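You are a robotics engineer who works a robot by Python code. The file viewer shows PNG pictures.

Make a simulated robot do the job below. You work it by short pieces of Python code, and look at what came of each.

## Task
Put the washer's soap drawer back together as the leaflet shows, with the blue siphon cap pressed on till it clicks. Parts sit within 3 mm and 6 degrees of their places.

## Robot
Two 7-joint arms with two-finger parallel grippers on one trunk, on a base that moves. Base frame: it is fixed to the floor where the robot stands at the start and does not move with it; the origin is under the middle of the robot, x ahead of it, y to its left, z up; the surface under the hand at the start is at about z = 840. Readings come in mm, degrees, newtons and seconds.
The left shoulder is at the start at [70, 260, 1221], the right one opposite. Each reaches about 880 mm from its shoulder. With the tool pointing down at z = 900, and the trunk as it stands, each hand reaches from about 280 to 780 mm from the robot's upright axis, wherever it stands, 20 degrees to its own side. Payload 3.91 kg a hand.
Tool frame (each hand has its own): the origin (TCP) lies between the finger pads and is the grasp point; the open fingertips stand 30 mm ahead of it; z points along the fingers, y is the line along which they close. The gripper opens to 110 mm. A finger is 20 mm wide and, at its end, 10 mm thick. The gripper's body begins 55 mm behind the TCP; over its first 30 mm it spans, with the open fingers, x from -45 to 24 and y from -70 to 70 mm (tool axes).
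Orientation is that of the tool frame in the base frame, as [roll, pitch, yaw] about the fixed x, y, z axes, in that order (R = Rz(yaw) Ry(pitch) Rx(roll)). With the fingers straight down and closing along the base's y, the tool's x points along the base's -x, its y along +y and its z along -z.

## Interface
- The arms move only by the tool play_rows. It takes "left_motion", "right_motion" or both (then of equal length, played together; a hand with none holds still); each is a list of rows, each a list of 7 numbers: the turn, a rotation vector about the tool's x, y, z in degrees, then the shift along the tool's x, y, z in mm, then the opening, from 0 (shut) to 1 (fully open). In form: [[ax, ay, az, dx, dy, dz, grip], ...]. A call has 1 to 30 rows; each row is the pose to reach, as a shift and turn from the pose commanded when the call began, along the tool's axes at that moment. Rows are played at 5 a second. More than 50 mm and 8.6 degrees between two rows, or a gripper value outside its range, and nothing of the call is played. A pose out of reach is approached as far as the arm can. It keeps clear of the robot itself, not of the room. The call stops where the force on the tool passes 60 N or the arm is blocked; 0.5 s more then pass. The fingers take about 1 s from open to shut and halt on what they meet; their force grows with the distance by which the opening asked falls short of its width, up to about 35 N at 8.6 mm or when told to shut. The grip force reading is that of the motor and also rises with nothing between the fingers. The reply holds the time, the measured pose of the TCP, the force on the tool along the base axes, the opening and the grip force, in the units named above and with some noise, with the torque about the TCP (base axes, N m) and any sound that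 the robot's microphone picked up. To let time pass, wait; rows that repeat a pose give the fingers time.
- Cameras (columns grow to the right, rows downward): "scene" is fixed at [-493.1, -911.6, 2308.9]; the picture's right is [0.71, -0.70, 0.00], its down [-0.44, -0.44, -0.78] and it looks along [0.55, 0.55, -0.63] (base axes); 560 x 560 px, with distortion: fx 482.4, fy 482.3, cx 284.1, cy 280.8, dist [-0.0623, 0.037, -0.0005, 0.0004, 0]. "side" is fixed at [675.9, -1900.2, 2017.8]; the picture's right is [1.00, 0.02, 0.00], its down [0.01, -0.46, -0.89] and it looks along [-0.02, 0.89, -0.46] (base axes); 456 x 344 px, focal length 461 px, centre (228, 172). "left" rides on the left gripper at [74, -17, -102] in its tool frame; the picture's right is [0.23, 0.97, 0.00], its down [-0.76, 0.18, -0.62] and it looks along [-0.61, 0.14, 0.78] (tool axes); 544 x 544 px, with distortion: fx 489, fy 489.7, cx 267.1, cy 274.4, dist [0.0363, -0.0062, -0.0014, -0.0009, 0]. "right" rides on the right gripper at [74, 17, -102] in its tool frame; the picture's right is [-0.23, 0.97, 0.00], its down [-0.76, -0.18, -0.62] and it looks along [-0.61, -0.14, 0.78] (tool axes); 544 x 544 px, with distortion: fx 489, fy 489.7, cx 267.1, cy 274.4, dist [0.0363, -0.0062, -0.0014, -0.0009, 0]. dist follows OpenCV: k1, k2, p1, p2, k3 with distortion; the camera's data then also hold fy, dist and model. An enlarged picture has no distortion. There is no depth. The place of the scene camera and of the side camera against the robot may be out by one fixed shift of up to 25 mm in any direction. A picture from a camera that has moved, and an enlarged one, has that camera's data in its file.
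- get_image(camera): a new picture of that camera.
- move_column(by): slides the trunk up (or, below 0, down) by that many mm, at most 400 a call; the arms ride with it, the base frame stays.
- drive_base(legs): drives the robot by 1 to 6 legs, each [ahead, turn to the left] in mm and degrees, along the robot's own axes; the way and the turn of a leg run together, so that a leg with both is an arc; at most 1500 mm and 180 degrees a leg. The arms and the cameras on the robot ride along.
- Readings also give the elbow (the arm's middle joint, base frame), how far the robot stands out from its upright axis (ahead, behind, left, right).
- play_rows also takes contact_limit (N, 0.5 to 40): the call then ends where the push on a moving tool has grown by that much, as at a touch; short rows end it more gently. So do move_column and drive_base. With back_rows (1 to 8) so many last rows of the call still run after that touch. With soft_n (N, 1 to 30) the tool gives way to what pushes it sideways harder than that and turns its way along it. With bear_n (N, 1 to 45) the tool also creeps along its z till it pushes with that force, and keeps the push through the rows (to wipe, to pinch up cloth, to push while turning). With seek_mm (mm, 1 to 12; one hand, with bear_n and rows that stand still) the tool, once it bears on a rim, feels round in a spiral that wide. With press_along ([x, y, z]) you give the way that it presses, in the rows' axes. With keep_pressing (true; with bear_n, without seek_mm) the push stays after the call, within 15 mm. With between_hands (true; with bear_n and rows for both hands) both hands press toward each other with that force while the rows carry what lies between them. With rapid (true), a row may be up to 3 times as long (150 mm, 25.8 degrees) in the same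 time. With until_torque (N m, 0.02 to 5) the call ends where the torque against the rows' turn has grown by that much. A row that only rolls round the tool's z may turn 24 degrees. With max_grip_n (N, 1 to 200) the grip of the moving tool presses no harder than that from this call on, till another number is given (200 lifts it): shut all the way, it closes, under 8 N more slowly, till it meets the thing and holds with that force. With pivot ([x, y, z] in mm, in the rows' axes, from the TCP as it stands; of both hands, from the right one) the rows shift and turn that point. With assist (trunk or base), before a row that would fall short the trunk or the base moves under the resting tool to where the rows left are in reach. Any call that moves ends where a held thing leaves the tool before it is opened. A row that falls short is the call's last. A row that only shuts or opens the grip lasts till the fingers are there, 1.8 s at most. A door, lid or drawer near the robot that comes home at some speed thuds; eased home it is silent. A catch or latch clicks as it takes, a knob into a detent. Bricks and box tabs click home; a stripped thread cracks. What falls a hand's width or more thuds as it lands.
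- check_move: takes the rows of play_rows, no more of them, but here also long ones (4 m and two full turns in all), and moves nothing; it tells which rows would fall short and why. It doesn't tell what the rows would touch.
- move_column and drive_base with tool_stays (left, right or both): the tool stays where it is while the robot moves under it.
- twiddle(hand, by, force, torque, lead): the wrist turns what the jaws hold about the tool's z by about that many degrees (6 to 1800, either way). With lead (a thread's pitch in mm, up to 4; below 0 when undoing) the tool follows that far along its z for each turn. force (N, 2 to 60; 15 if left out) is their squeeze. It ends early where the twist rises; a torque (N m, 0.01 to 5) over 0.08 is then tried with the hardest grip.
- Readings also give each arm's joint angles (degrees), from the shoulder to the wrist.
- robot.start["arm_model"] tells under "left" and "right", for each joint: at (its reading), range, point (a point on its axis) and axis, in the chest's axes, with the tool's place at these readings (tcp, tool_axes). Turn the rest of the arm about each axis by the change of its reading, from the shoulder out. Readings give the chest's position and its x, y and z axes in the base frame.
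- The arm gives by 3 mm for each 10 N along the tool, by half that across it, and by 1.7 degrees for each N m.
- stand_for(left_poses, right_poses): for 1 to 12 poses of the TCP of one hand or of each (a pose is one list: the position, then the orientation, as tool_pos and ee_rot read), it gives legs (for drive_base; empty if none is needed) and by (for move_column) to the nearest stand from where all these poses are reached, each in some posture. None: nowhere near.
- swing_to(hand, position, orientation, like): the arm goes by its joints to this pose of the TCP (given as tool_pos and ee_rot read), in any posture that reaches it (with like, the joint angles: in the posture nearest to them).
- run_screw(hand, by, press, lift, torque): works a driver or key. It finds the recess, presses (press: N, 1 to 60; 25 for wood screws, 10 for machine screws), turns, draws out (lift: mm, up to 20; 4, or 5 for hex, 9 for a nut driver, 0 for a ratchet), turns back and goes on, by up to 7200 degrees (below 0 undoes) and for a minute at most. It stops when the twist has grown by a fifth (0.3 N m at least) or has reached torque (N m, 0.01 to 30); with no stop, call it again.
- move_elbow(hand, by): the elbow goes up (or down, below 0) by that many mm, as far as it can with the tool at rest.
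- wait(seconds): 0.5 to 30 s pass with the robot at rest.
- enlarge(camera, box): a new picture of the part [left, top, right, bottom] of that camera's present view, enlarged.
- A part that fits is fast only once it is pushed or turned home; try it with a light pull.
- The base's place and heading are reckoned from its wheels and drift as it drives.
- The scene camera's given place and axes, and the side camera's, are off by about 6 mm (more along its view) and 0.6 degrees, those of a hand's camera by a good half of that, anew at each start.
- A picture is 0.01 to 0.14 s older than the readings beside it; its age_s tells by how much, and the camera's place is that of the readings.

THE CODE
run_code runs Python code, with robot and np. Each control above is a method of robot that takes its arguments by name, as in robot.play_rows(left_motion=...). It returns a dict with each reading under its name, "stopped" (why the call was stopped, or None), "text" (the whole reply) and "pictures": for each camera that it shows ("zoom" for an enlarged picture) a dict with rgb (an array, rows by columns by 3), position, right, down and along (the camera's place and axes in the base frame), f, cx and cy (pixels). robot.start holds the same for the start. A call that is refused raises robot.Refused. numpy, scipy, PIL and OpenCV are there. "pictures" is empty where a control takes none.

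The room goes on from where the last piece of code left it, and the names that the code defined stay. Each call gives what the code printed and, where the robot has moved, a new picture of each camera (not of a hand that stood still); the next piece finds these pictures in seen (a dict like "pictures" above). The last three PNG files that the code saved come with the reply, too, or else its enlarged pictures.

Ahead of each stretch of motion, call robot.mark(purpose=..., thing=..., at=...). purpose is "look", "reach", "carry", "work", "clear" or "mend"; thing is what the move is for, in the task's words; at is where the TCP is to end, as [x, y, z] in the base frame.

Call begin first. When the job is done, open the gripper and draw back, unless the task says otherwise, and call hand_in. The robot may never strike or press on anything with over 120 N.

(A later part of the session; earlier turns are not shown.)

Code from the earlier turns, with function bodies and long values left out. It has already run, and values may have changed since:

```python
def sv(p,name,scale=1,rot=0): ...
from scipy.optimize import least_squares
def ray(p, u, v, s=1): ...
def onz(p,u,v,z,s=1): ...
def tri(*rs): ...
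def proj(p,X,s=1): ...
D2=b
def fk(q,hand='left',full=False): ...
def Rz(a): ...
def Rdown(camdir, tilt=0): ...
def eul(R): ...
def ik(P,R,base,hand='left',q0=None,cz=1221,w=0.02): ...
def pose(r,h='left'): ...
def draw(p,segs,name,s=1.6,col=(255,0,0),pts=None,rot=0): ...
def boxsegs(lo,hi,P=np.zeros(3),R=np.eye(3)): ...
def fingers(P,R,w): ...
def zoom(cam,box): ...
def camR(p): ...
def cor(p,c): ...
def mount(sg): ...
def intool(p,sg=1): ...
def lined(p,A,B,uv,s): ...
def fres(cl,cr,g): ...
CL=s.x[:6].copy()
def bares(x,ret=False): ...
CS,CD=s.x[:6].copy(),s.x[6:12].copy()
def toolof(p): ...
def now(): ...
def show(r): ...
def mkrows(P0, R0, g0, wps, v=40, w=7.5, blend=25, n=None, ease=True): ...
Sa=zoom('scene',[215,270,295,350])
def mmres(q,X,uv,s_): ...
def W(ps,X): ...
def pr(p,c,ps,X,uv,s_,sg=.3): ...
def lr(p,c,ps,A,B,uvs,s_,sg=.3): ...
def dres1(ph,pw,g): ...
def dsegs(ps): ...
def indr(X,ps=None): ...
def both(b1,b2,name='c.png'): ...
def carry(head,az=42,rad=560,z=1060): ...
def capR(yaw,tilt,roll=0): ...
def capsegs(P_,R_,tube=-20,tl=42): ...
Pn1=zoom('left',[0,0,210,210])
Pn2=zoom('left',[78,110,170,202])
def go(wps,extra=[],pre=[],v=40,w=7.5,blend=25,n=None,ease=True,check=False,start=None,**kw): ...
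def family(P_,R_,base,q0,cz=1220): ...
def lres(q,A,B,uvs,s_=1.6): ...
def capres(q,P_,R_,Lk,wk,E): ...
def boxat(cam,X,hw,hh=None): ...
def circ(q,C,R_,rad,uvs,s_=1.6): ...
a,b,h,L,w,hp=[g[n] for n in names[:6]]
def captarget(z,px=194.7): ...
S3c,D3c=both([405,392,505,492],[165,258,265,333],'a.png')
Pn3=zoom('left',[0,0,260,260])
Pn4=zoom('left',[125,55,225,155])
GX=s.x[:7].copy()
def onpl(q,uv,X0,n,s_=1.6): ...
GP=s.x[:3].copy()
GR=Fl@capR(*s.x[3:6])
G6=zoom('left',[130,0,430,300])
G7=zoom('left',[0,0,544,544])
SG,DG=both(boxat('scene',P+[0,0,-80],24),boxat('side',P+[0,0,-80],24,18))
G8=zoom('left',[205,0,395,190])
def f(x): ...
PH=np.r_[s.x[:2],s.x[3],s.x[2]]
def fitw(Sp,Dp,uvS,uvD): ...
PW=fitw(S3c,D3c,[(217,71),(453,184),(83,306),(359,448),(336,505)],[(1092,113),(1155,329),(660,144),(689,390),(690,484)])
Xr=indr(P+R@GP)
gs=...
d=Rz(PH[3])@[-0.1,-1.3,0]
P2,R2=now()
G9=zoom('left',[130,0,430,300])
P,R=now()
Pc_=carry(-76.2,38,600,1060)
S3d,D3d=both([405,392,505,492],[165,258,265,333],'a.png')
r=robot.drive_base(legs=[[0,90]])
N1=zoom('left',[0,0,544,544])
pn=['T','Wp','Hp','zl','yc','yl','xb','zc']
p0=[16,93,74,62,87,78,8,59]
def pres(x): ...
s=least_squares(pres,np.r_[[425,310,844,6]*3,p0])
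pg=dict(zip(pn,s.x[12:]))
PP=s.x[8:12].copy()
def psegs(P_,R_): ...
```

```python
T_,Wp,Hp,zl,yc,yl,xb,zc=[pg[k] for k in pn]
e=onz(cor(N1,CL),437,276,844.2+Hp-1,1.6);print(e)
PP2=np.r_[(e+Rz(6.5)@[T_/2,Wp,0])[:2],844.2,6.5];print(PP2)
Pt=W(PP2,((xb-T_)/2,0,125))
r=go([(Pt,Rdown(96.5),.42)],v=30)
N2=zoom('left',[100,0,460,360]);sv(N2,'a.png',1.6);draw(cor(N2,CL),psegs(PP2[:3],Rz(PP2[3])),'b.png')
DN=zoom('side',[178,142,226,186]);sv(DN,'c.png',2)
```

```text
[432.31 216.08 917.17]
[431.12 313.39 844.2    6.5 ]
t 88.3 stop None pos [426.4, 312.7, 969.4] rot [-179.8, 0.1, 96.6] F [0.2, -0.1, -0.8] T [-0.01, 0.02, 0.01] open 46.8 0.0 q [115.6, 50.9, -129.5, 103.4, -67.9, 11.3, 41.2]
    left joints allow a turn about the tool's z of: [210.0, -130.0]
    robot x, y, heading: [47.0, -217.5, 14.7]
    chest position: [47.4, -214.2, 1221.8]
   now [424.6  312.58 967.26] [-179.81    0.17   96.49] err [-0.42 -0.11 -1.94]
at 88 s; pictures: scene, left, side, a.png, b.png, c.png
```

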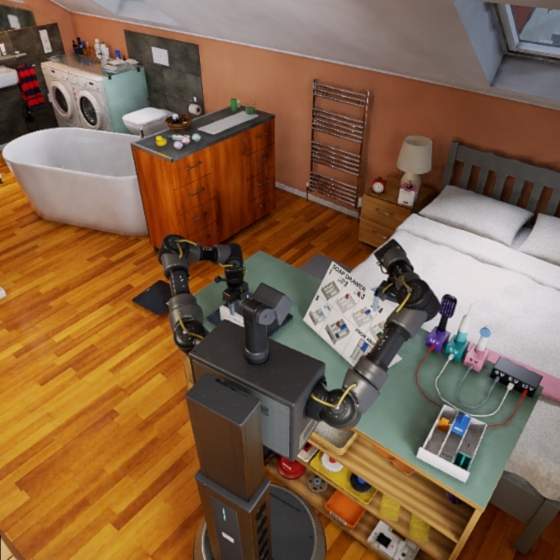

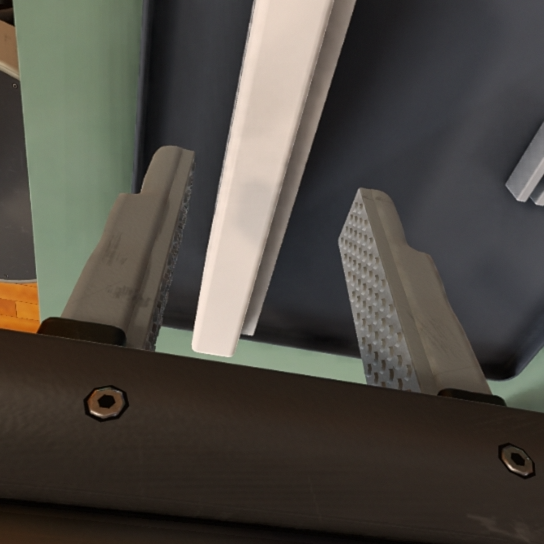

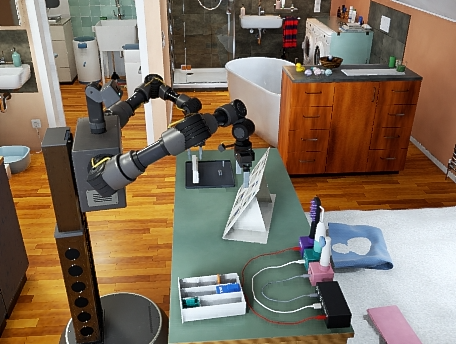

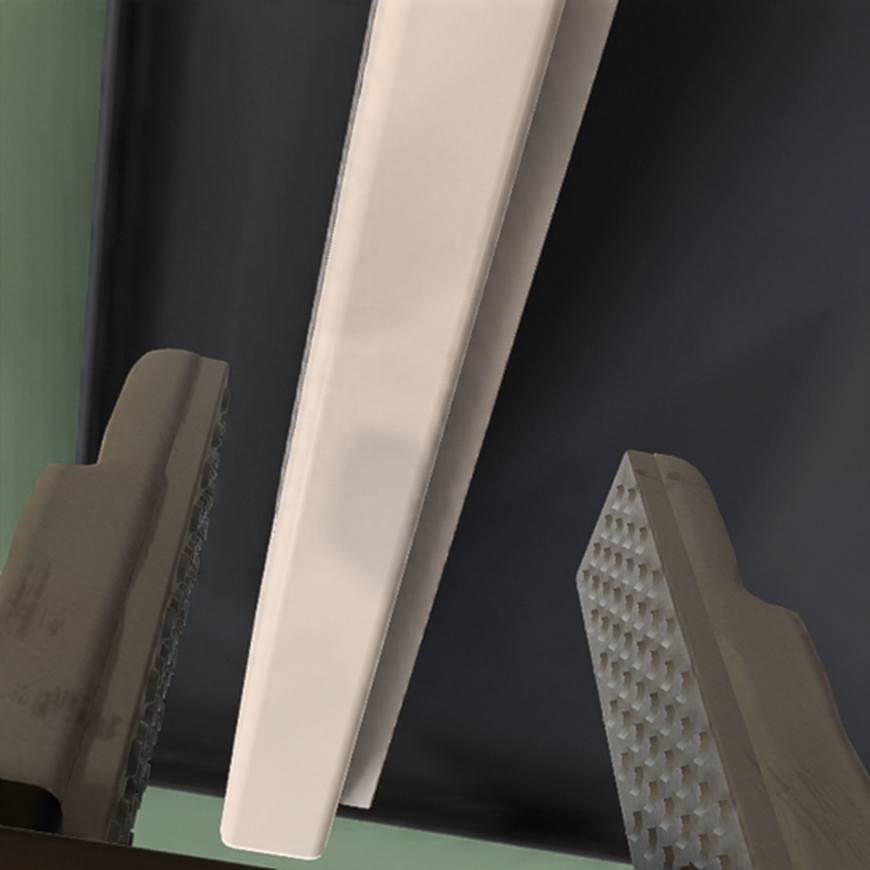

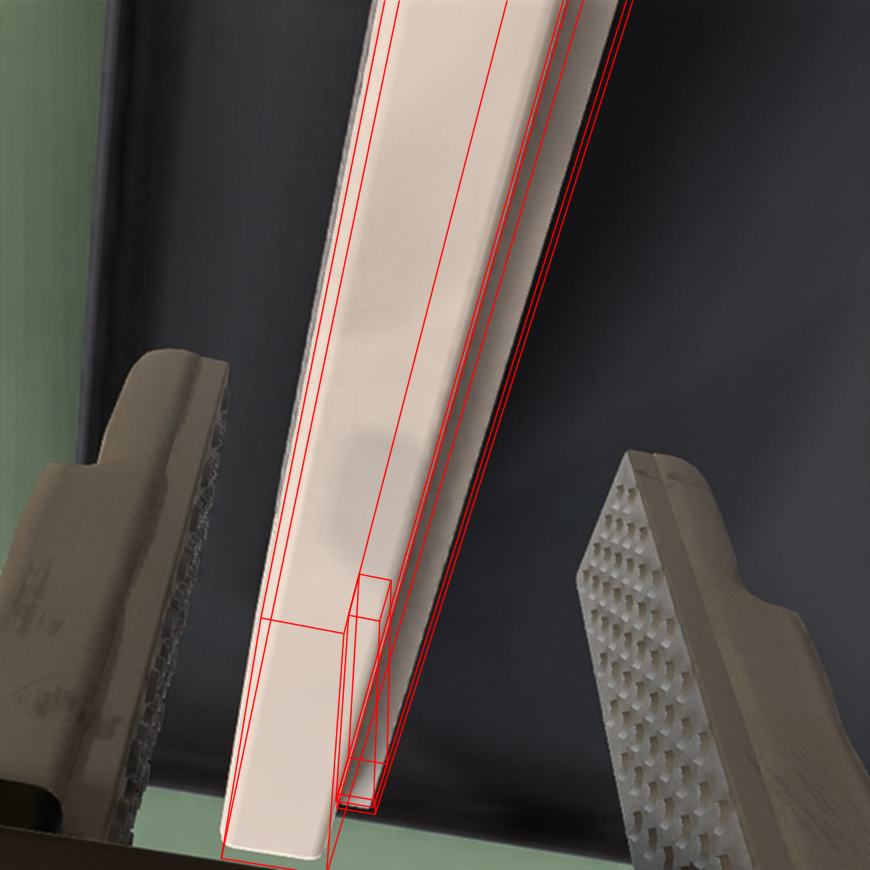

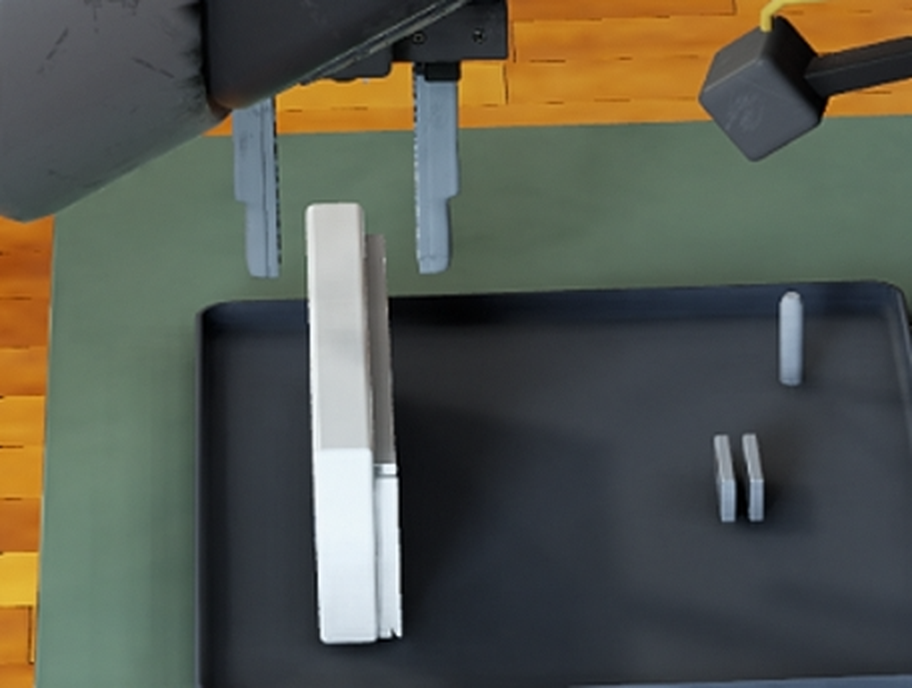

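```python
def f(x):
    ps=np.r_[x[:2],x[3],x[2]]
    return lr(N2,CL,ps,(-T_,0,Hp-2),(-T_,-Wp,Hp-2),[(376,0),(221,835)],1.6)+lr(N2,CL,ps,(0,0,Hp-2),(0,-Wp,Hp-2),[(567,0),(325,851)],1.6)+lr(N2,CL,ps,(xb,0,zl-.6),(xb,-Wp,zl-.6),[(619,0),(371,806)],1.6)+lr(N2,CL,ps,(0,-Wp+.6,Hp-.6),(-T_,-Wp+.6,Hp-.6),[(232,848),(313,859)],1.6)+lr(N2,CL,ps,(0,-yc+2,zl),(xb,-yc+2,zl),[(355,806)],1.6)+[(x[3]-843.5)/.8]
s=least_squares(f,[431,313,6.5,844]);print(s.x,s.fun);PP2=np.r_[s.x[:2],s.x[3],s.x[2]]
Pgp=W(PP2,((xb-T_)/2,0,82));Rgp=Rdown(90+PP2[3]);print(Pgp);assert np.linalg.norm(Pgp-[425,313,926])<5
robot.mark(purpose='reach',thing='front panel',at=[float(v) for v in Pgp.round()])
r=go([(Pgp+[0,0,25],Rgp,.4),(Pgp,Rgp,.37)],v=15,blend=8,extra=[0,0])
Pcp,Rcp=now()
N3=zoom('left',[60,0,460,400]);sv(N3,'a.png',1.6)
DN2=zoom('side',[178,142,226,186]);sv(DN2,'c.png',2)
```

```text
[429.52 314.75   6.8  843.92] [-2.47  0.58  1.28 -0.39  1.08 -0.05 -0.24 -1.29 -1.45  0.53]
[423.42 314.02 925.92]
t 90.9 stop None pos [425.8, 313.5, 928.1] rot [179.9, -0.3, 96.8] F [0.1, 0.8, -0.8] T [0.0, -0.01, 0.0] open 26.4 34.9 q [108.0, 51.9, -125.7, 102.1, -67.0, 6.1, 40.3]
    left_mean force: [-0.11, 0.25, 0.14]
    left joints allow a turn about the tool's z of: [210.0, -130.0]
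    robot x, y, heading: [47.0, -217.5, 14.7]
    chest position: [47.6, -214.0, 1221.7]
   now [423.75 314.85 926.68] [179.89  -0.12  96.71] err [0.33 0.83 0.75]
at 91 s; pictures: scene, left, side, a.png, c.png
```

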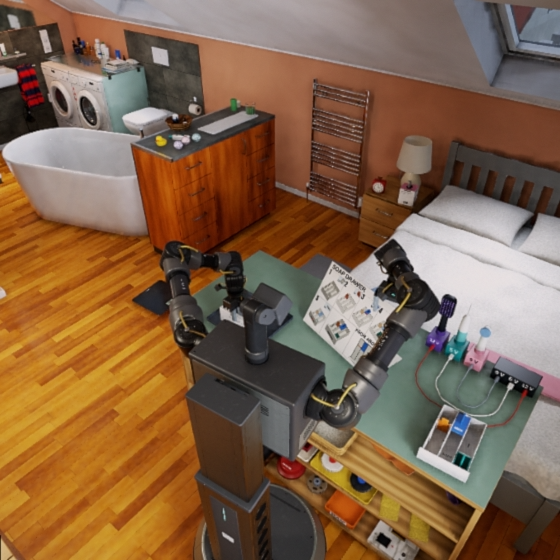

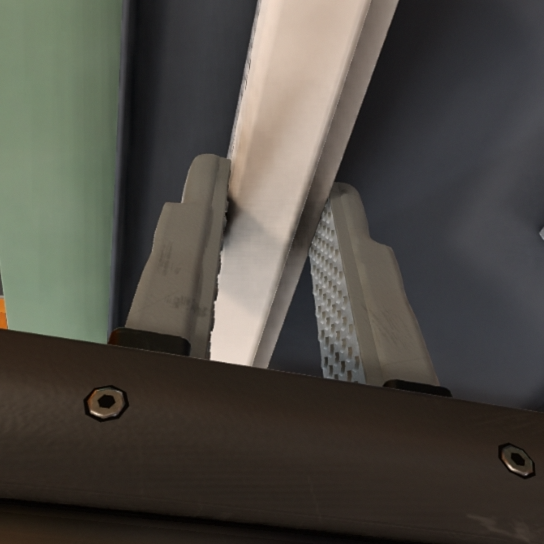

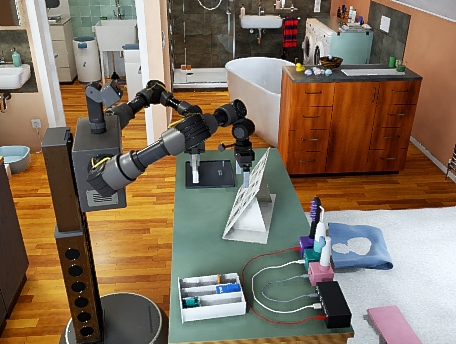

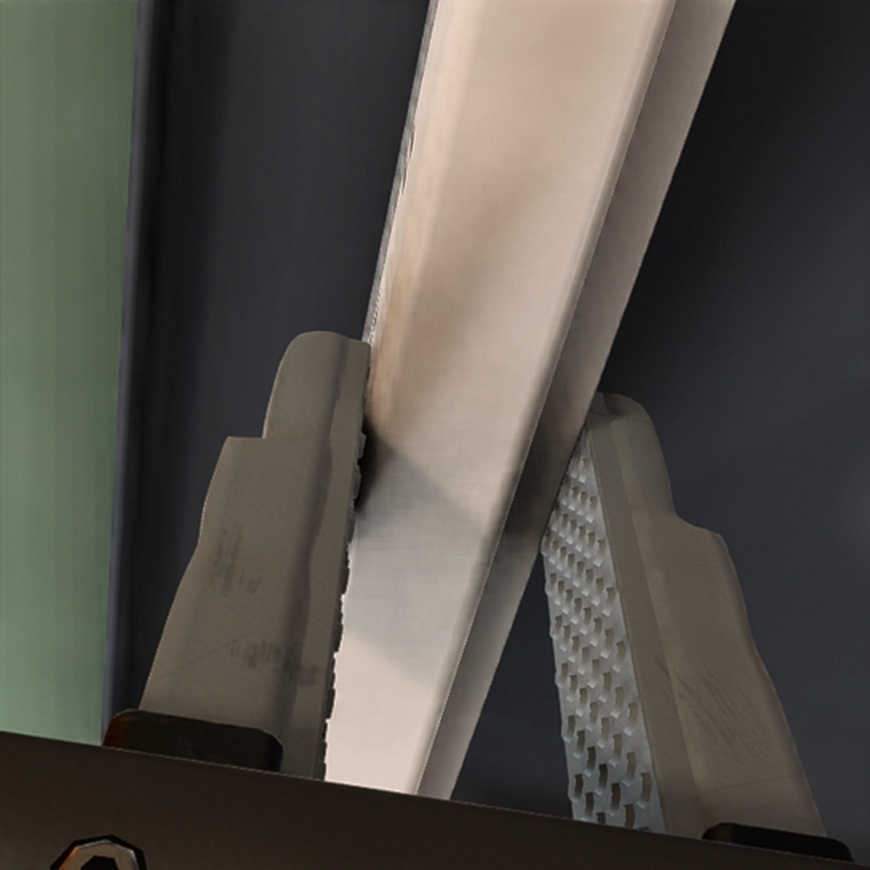

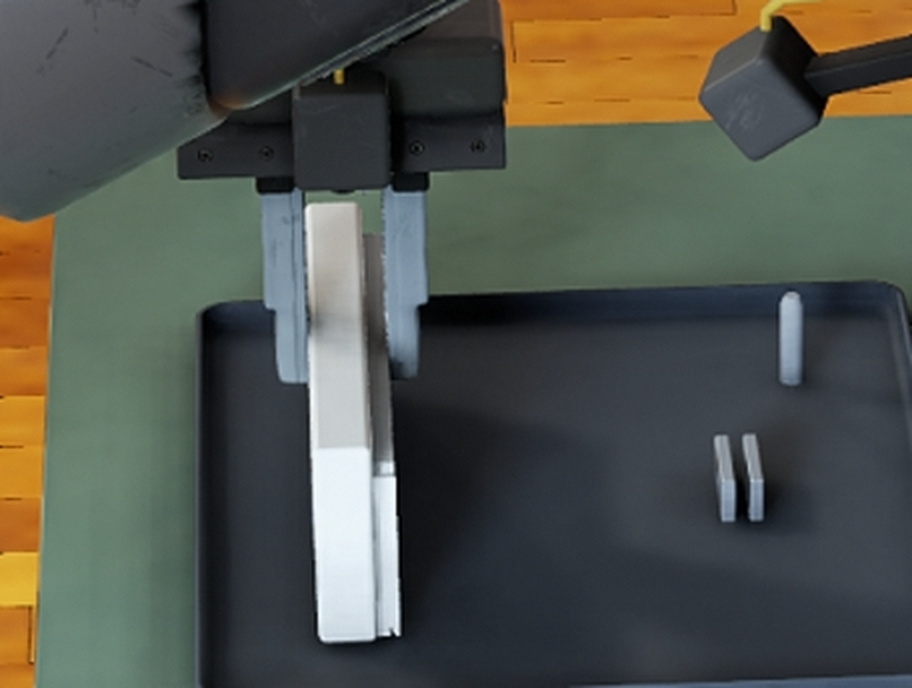

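```python
robot.mark(purpose='carry',thing='front panel',at=[458,-680,923])
r=go([(Pcp+[0,0,45],Rgp,0),(carry(14.7,34,550,1060),Rdown(145),0)],v=30)
N4=zoom('left',[60,0,460,400])
r=robot.drive_base(legs=[[0,-88]]);show(r)
P,R=now();print(P,eul(R));Pq,Rq=P,R
N5=zoom('left',[0,0,544,544]);draw(cor(N5,CL),dsegs(PH),'a.png')
N5b=zoom('left',[60,0,460,400])
# panel in tool
QR=Rdown(90).T;QP=np.array([0,(T_-xb)/2,82.3])
SQ=zoom('scene',boxat('scene',P+[0,0,-40],44));DQ=zoom('side',boxat('side',P+[0,0,-40],48,36))
draw(cor(SQ,CS),psegs(P+R@QP,R@QR)+fingers(P,R,27),'b.png');draw(cor(DQ,CD),psegs(P+R@QP,R@QR)+fingers(P,R,27),'c.png',2)
```

```text
t 93.4 stop None pos [410.6, 199.3, 1062.7] rot [179.7, -0.1, 145.1] F [-0.1, 0.1, -0.8] T [0.01, 0.0, -0.01] open 26.4 34.7 q [125.8, 43.2, -121.0, 121.2, -72.6, 18.8, 114.4]
    left joints allow a turn about the tool's z of: [280.0, -50.0]
    robot x, y, heading: [47.0, -217.5, 14.7]
    chest position: [49.0, -213.9, 1222.0]
   now [ 409.83  201.45 1060.73] [179.76  -0.11 145.06] err [-0.17  2.75  0.73]
t 97.7 stop None pos [473.3, -563.2, 1063.0] rot [179.7, -0.1, 56.8] F [0.2, 0.4, -0.5] T [0.0, 0.01, -0.02] open 26.4 34.8 q [125.8, 43.1, -120.9, 121.3, -72.7, 18.8, 114.5]
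    robot x, y, heading: [46.6, -215.7, -73.8]
    chest position: [49.5, -214.4, 1222.0]
[ 472.79 -563.45 1061.32] [179.71  -0.13  56.78]
at 98 s; pictures: scene, right, left, side, a.png, b.png, c.png
```

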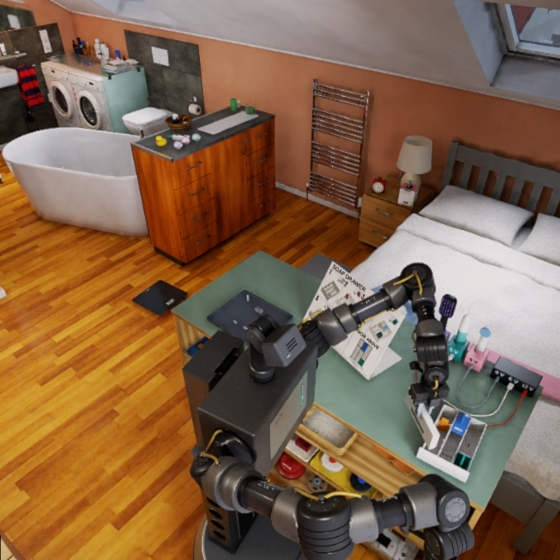

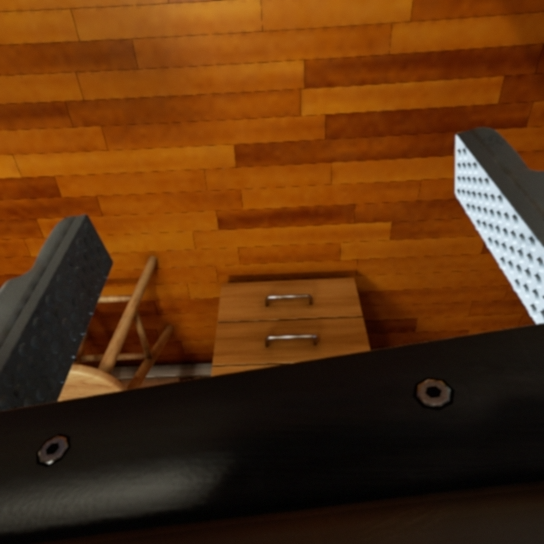

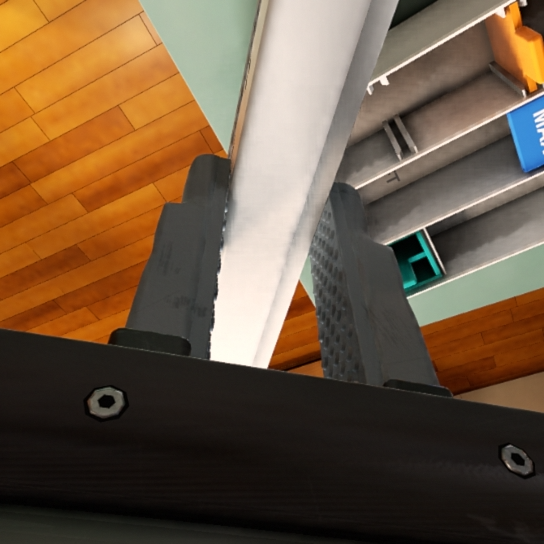

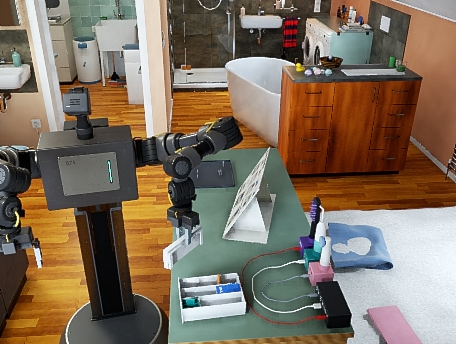

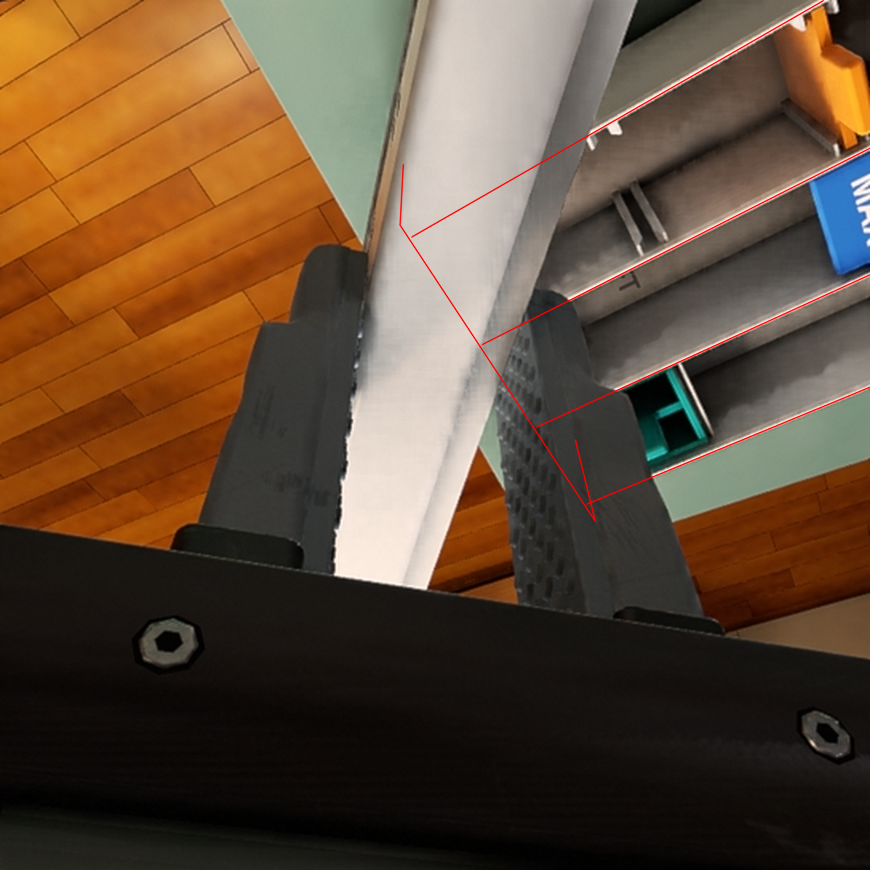

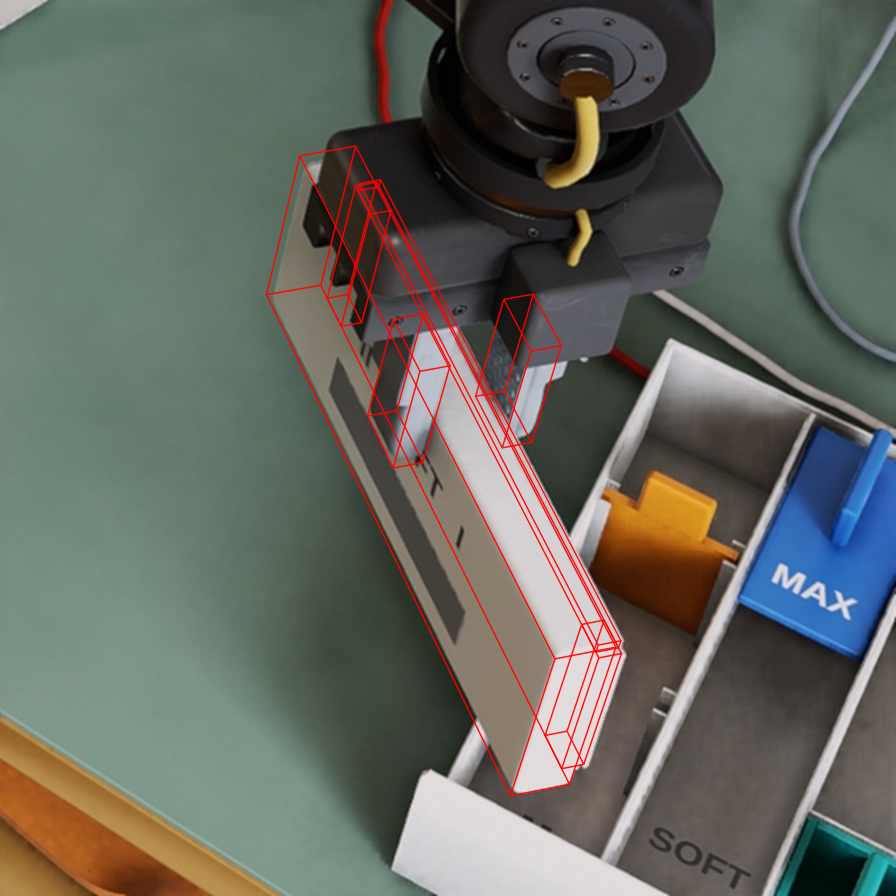

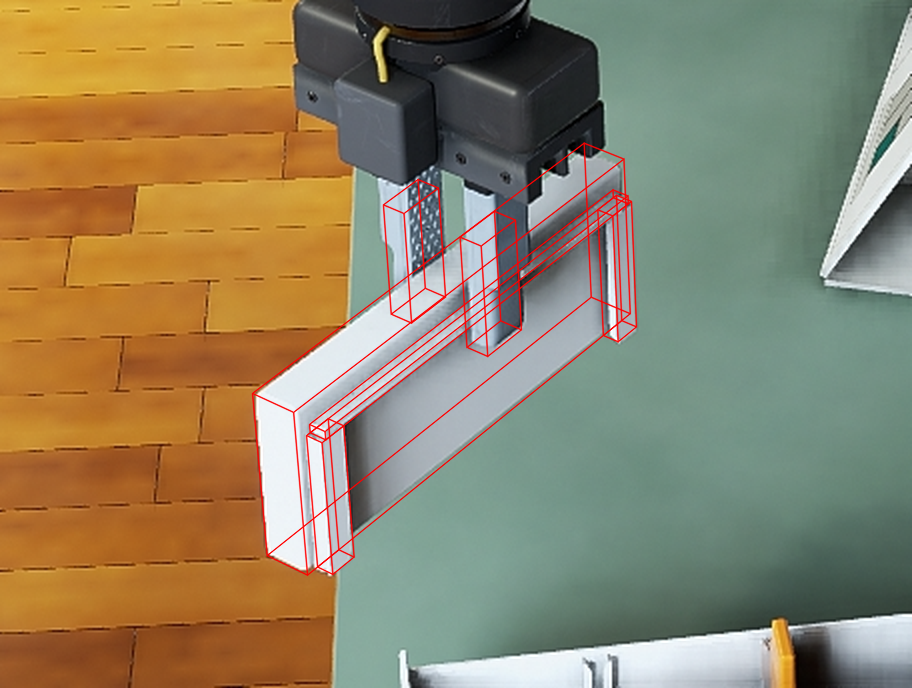

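```python
DQ2=zoom('side',boxat('side',Pq+Rq@(QP+QR@[0,-85,15]),16,12))
PH[2]=840.3
Rt=Rz(PH[3])@QR.T;Pt=W(PH,(-2.0,-0.5,68))-Rt@QP;print(Pt,eul(Rt))
r=go([(Pt+[0,0,28],Rt,0),(Pt,Rt,0)],blend=15,v=30)
P,R=now();print('panel in drawer',indr(P+R@QP))
N6=zoom('left',[0,0,544,544]);draw(cor(N6,CL),dsegs(PH),'a.png')
SQ3=zoom('scene',boxat('scene',P+[0,0,-75],42));DQ3=zoom('side',boxat('side',P+[0,0,-75],40,30))
sv(SQ3,'b.png',1.8);sv(DQ3,'c.png',2.5)
```

```text
[ 458.82 -680.3   990.6 ] [180.     0.   101.21]
t 99.9 stop None pos [458.6, -680.4, 991.8] rot [180.0, 0.1, 101.3] F [-0.1, -0.1, -0.9] T [0.0, 0.01, 0.01] open 26.4 35.1 q [110.3, 29.5, -119.7, 94.2, -69.3, 15.9, 148.0]
    left joints allow a turn about the tool's z of: [330.0, -20.0]
    robot x, y, heading: [46.6, -215.7, -73.7]
    chest position: [49.3, -215.5, 1222.0]
   now [ 458.81 -678.89  991.34] [-179.94    0.2   101.22] err [-0.02  1.4   0.74]
panel in drawer [-1.83  0.6  68.73]
at 100 s; pictures: scene, left, side, a.png, b.png, c.png
```

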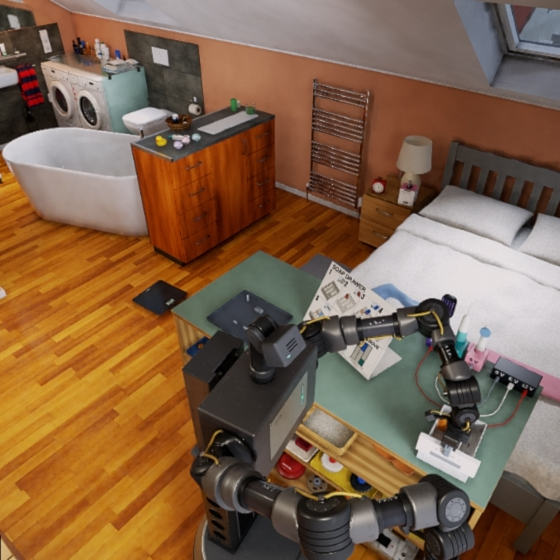

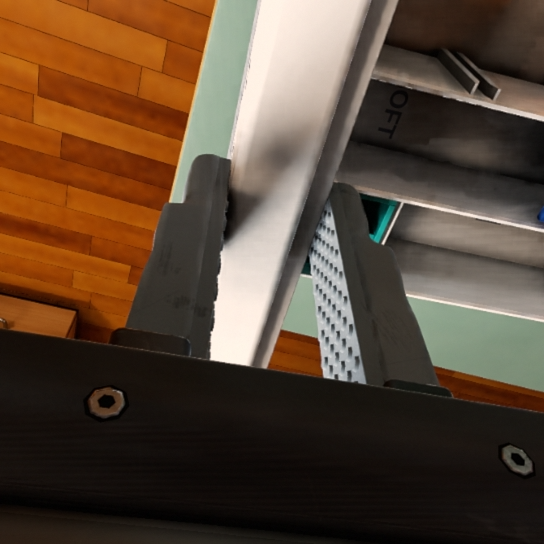

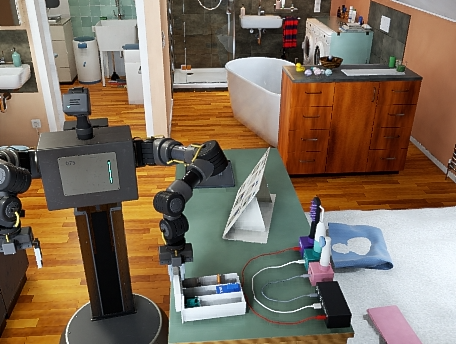

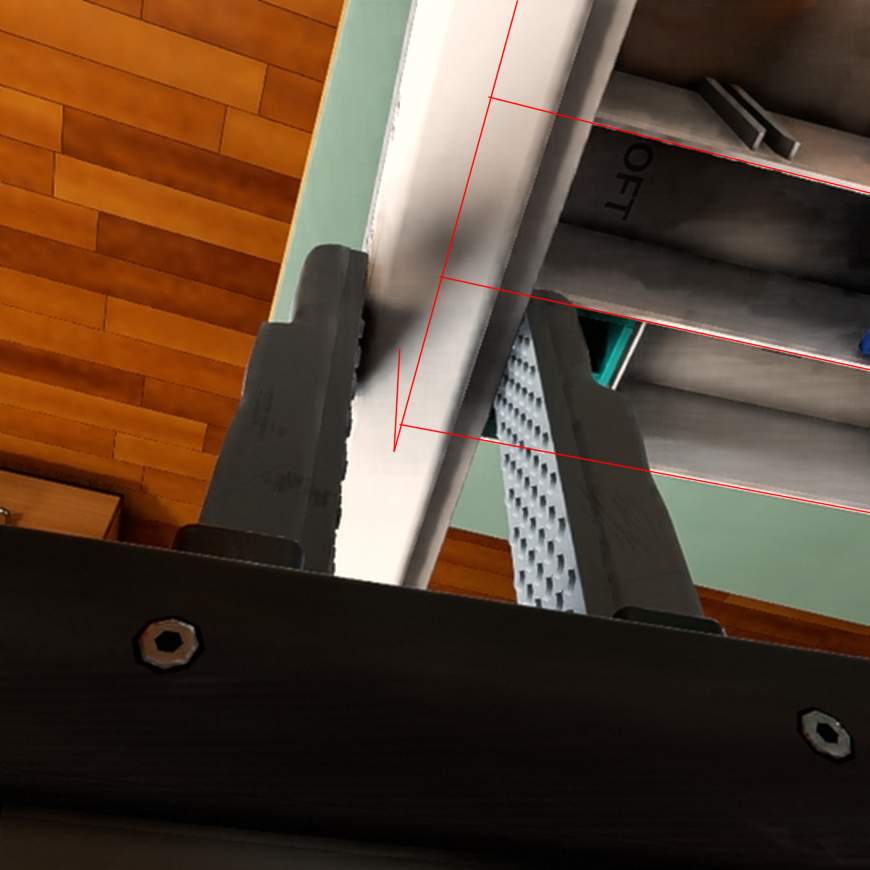

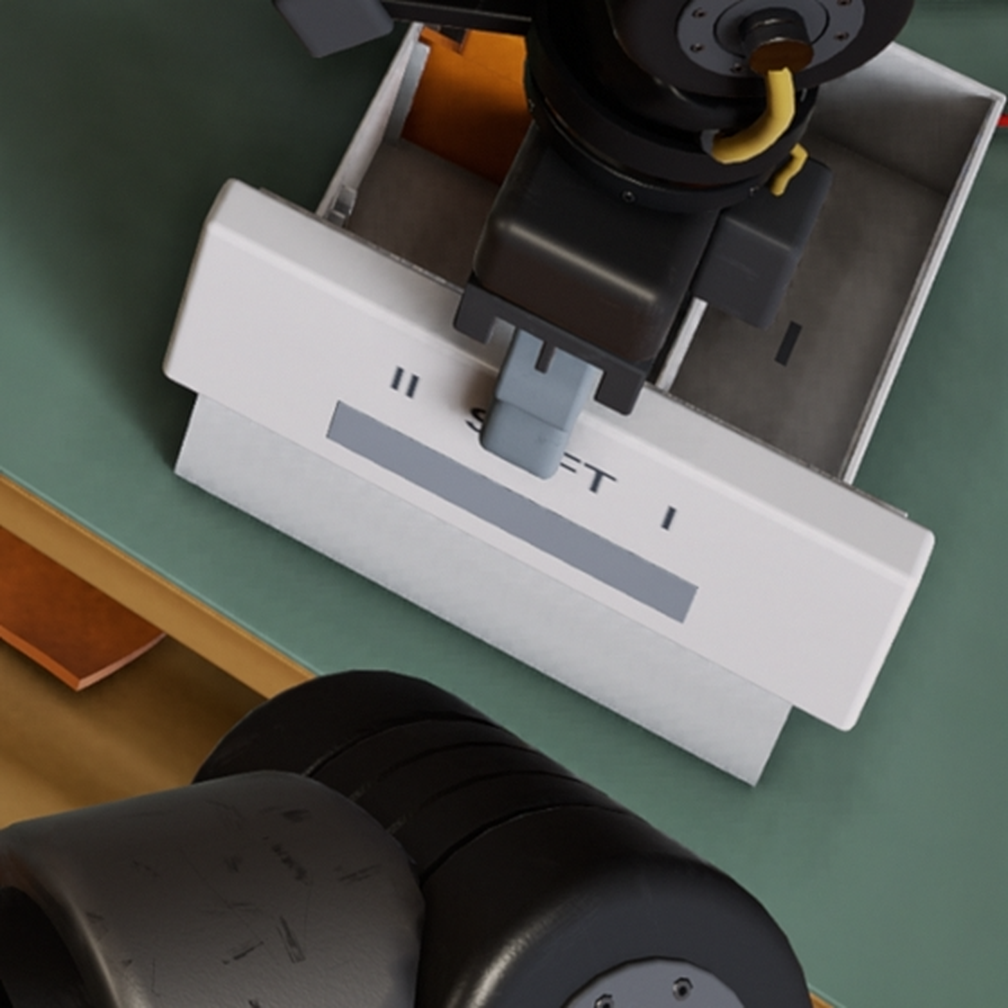

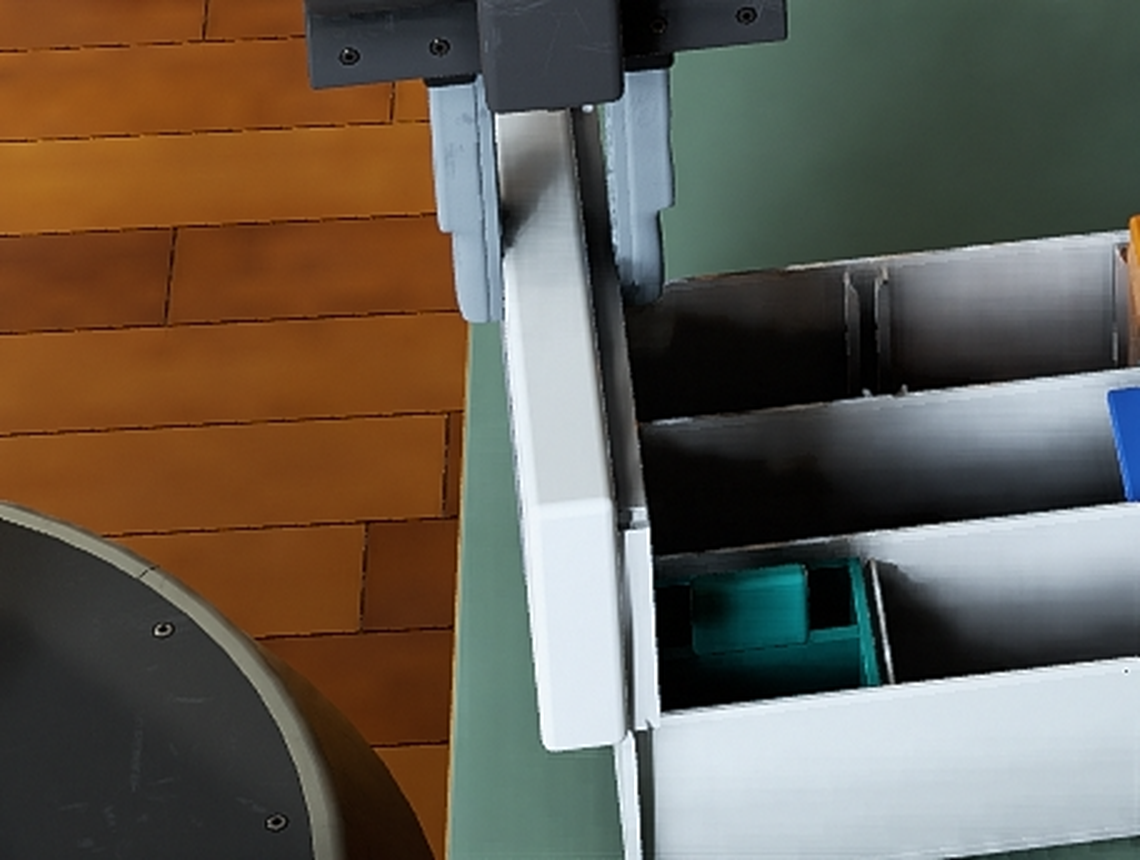

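```python
DQ4=zoom('side',boxat('side',W(PW,(0,-88,66)),26,20));sv(DQ4,'a.png',2.5)
sv(DQ2,'b.png',2)
N7=zoom('left',[314,20,544,320]);sv(N7,'c.png',1.6)
```

```text
at 100 s; pictures: a.png, b.png, c.png
```

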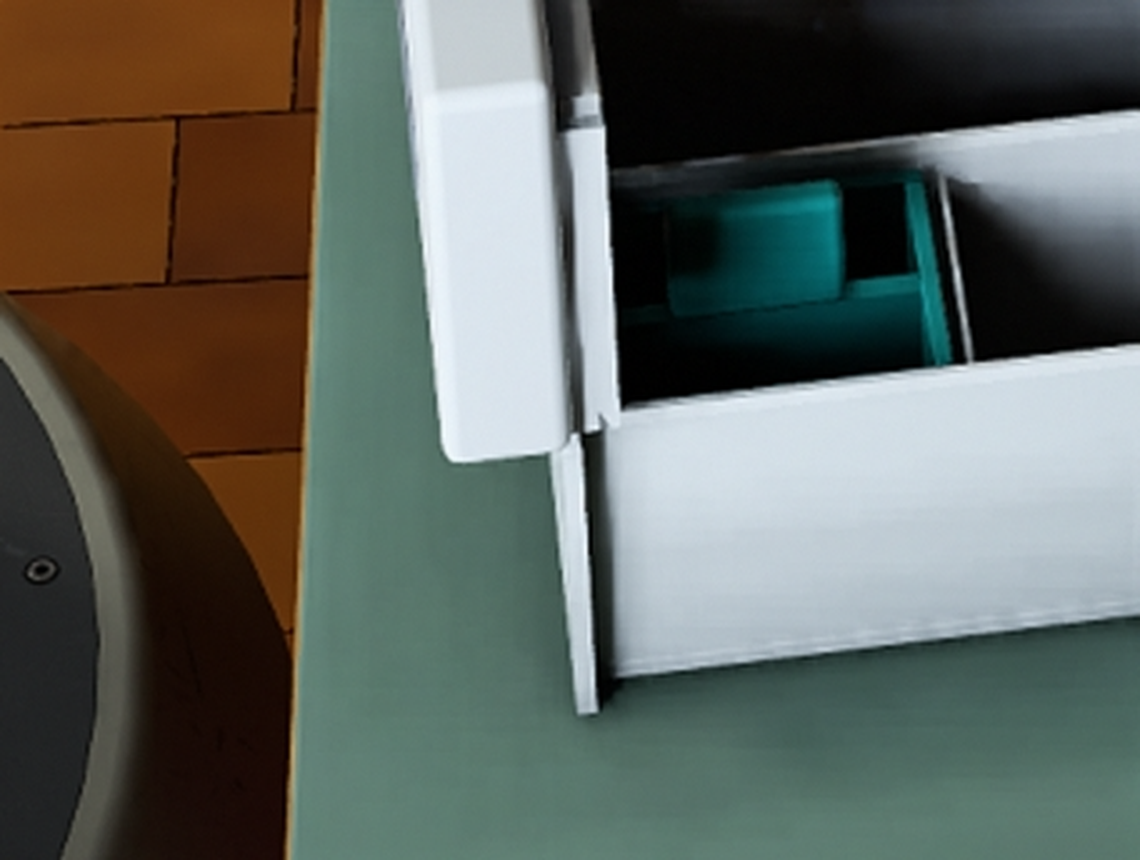

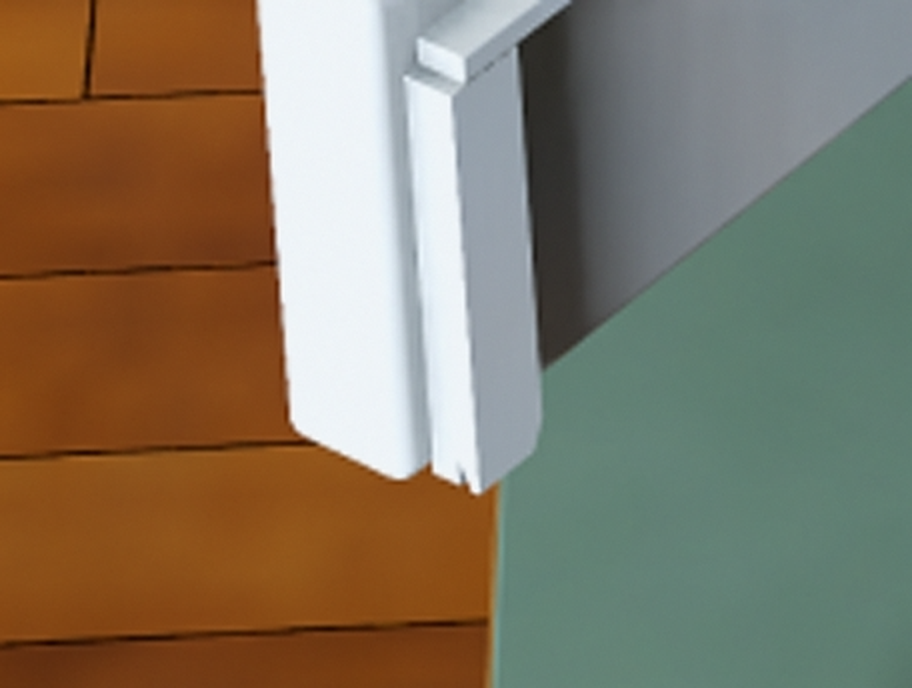

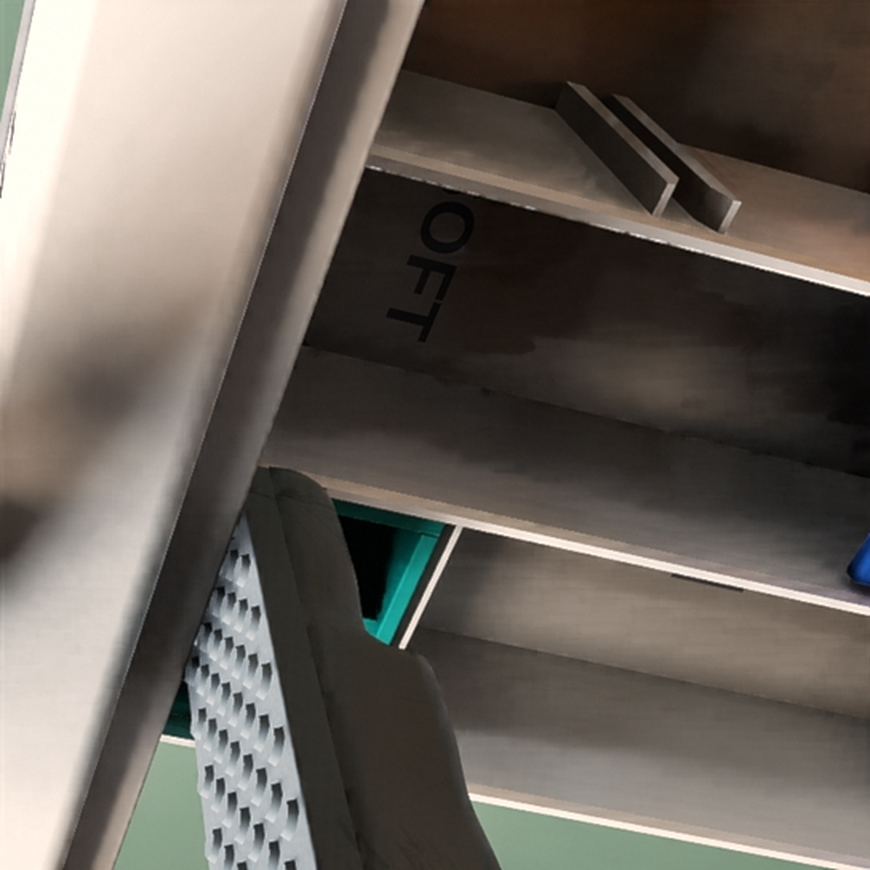

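```python
def sil(q,A,B,uvs,s_,rad,inside):
    # silhouette of a rounded edge whose axis is A-B; 'inside' is a point within the body
    o=[]
    for uv in uvs:
        o_,d=ray(q,*uv,s_);n=np.cross(d,B-A);n/=np.linalg.norm(n)
        if n@(inside-o_)<0: n=-n
        o.append(n@(A-o_)-rad)
    return o
rr=2.5
def f(x):
    pw=x[:4];wp_=x[10];Wq=x[11];Pp_=W(pw,x[4:7]);Rp_=Rz(pw[3])@capR(*x[7:10]);T=lambda *c:Pp_+Rp_@np.array(c,float);S=cor(SQ3,CS);D=cor(DQ4,CD);D_=cor(DQ3,CD);ins=T(-10,0,37);o=[]
    o+=mmres(S,W(pw,(-1.6,wp_,0)),(174,471),1.8)+mmres(S,W(pw,(-1.6,-wp_,0)),(754,786),1.8)
    o+=lres(S,W(pw,(-1.6,wp_,0)),W(pw,(-1.6,wp_,50)),[(198,393)],1.8)+lres(S,W(pw,(-1.6,-wp_,0)),W(pw,(-1.6,-wp_,50)),[(790,708)],1.8)
    o+=mmres(D,W(pw,(0,-wp_,0)),(588,713),2.5)+lres(D,W(pw,(0,-wp_,0)),W(pw,(0,-wp_,50)),[(574,455)],2.5)
    o+=lres(cor(D3d,CD),W(pw,(0,wp_,0)),W(pw,(0,wp_,60)),[(660.5-560,146)],742/456)
    x0,x1,y1,z0,z1=-T_+rr,-rr,Wq-rr,rr,Hp-rr
    o+=sil(S,T(x0,y1,z0),T(x0,-y1,z0),[(170,377),(840,729)],1.8,rr,ins)+sil(S,T(x0,y1,z0),T(x0,y1,z1),[(164,362),(205,227)],1.8,rr,ins)+sil(S,T(x0,y1,z1),T(x1,y1,z1),[(210,216),(226,185)],1.8,rr,ins)
    o+=sil(S,T(x0,-y1,z0),T(x0,-y1,z1),[(856,723),(919,584)],1.8,rr,ins)+sil(S,T(x0,-y1,z1),T(x1,-y1,z1),[(923,574),(933,546)],1.8,rr,ins)+sil(S,T(x1,y1,z1),T(x1,-y1,z1),[(240,180),(926,529)],1.8,rr,ins)
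    ins=T(-10,-90,37)
    o+=sil(D,T(x0,-y1,z0),T(x1,-y1,z0),[(460,463),(550,454)],2.5,rr,ins)+sil(D,T(x0,-y1,z0),T(x0,y1,z0),[(442,442),(427,285)],2.5,rr,T(-10,0,5))
    o+=mmres(D,T(xb,-yc,zc),(605,127),2.5)+mmres(D,T(xb,-yc,0),(620,425),2.5)+lres(D_,T(xb,0,zl-.5),T(xb,-yc,zl-.5),[(625,325),(646,506)],2.5)
    return [e/.3 for e in o]+[(pw[2]-840)/1.5]
s=least_squares(f,np.r_[PW,-2,0,68,0,0,0,85,Wp]);print('drawer',s.x[:4],'panel',s.x[4:7],'yaw,pitch,roll',s.x[7:10],s.x[10:]);print(s.fun);print(np.sqrt(np.diag(np.linalg.inv(s.jac.T@s.jac))))
QX=s.x.copy()
def f(x):
    ph=np.r_[x[:2],x[3],x[2]]
    return lr(N7,CL,ph,(0,a,h),(L,a,h),[(368,162),(869,290)],1.6)+lr(N7,CL,ph,(0,-a,h),(L,-a,h),[(460,521),(869,610)],1.6)+lr(N7,CL,ph,(0,-b,h),(L,-b,h),[(162,738),(470,796),(830,865)],1.6)+lr(N7,CL,ph,(63,0,50.3),(63,-b,50.3),[(457,529),(402,647)],1.6)+[(x[3]-840.3)/1.5]
s=least_squares(f,[PH[0],PH[1],PH[3],840]);print(s.x,s.fun);PH=np.r_[s.x[:2],s.x[3],s.x[2]]
print('panel by hand cam',indr(P+R@QP),eul(Rz(-PH[3])@R@QR))
draw(cor(DQ4,CD),psegs(W(QX[:4],QX[4:7]),Rz(QX[3])@capR(*QX[7:10]))+boxsegs((-1.6,-QX[10],0),(1.6,QX[10],hp),QX[:3],Rz(QX[3])),'a.png',2.5)
```

```text
drawer [ 466.47 -677.96  841.46   10.9 ] panel [-0.87 -3.15 68.13] yaw,pitch,roll [ 0.41 -0.09 -0.18] [84.7  96.32]
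[-0.26  0.58  0.19  0.44 -0.07 -0.07  0.78 -0.53 -0.57  0.55 -0.4  -0.36  0.86 -0.29 -0.64 -0.63  0.79 -0.11  0.11 -0.36 -0.62 -2.08 -0.35  0.73
  0.74  0.37 -1.39  1.13 -0.02  1.03  1.17 -0.06  0.97]
[0.16 0.15 0.32 0.1  0.29 0.25 0.42 0.18 0.19 0.18 0.14 0.1 ]
[ 465.44 -677.79   11.11  840.59] [-0.14 -0.34  0.48  0.67 -0.16 -0.   -0.55 -0.18  0.18  0.19]
panel by hand cam [-0.66 -0.07 68.44] [-0.2   0.06  0.11]
at 100 s; pictures: a.png
```

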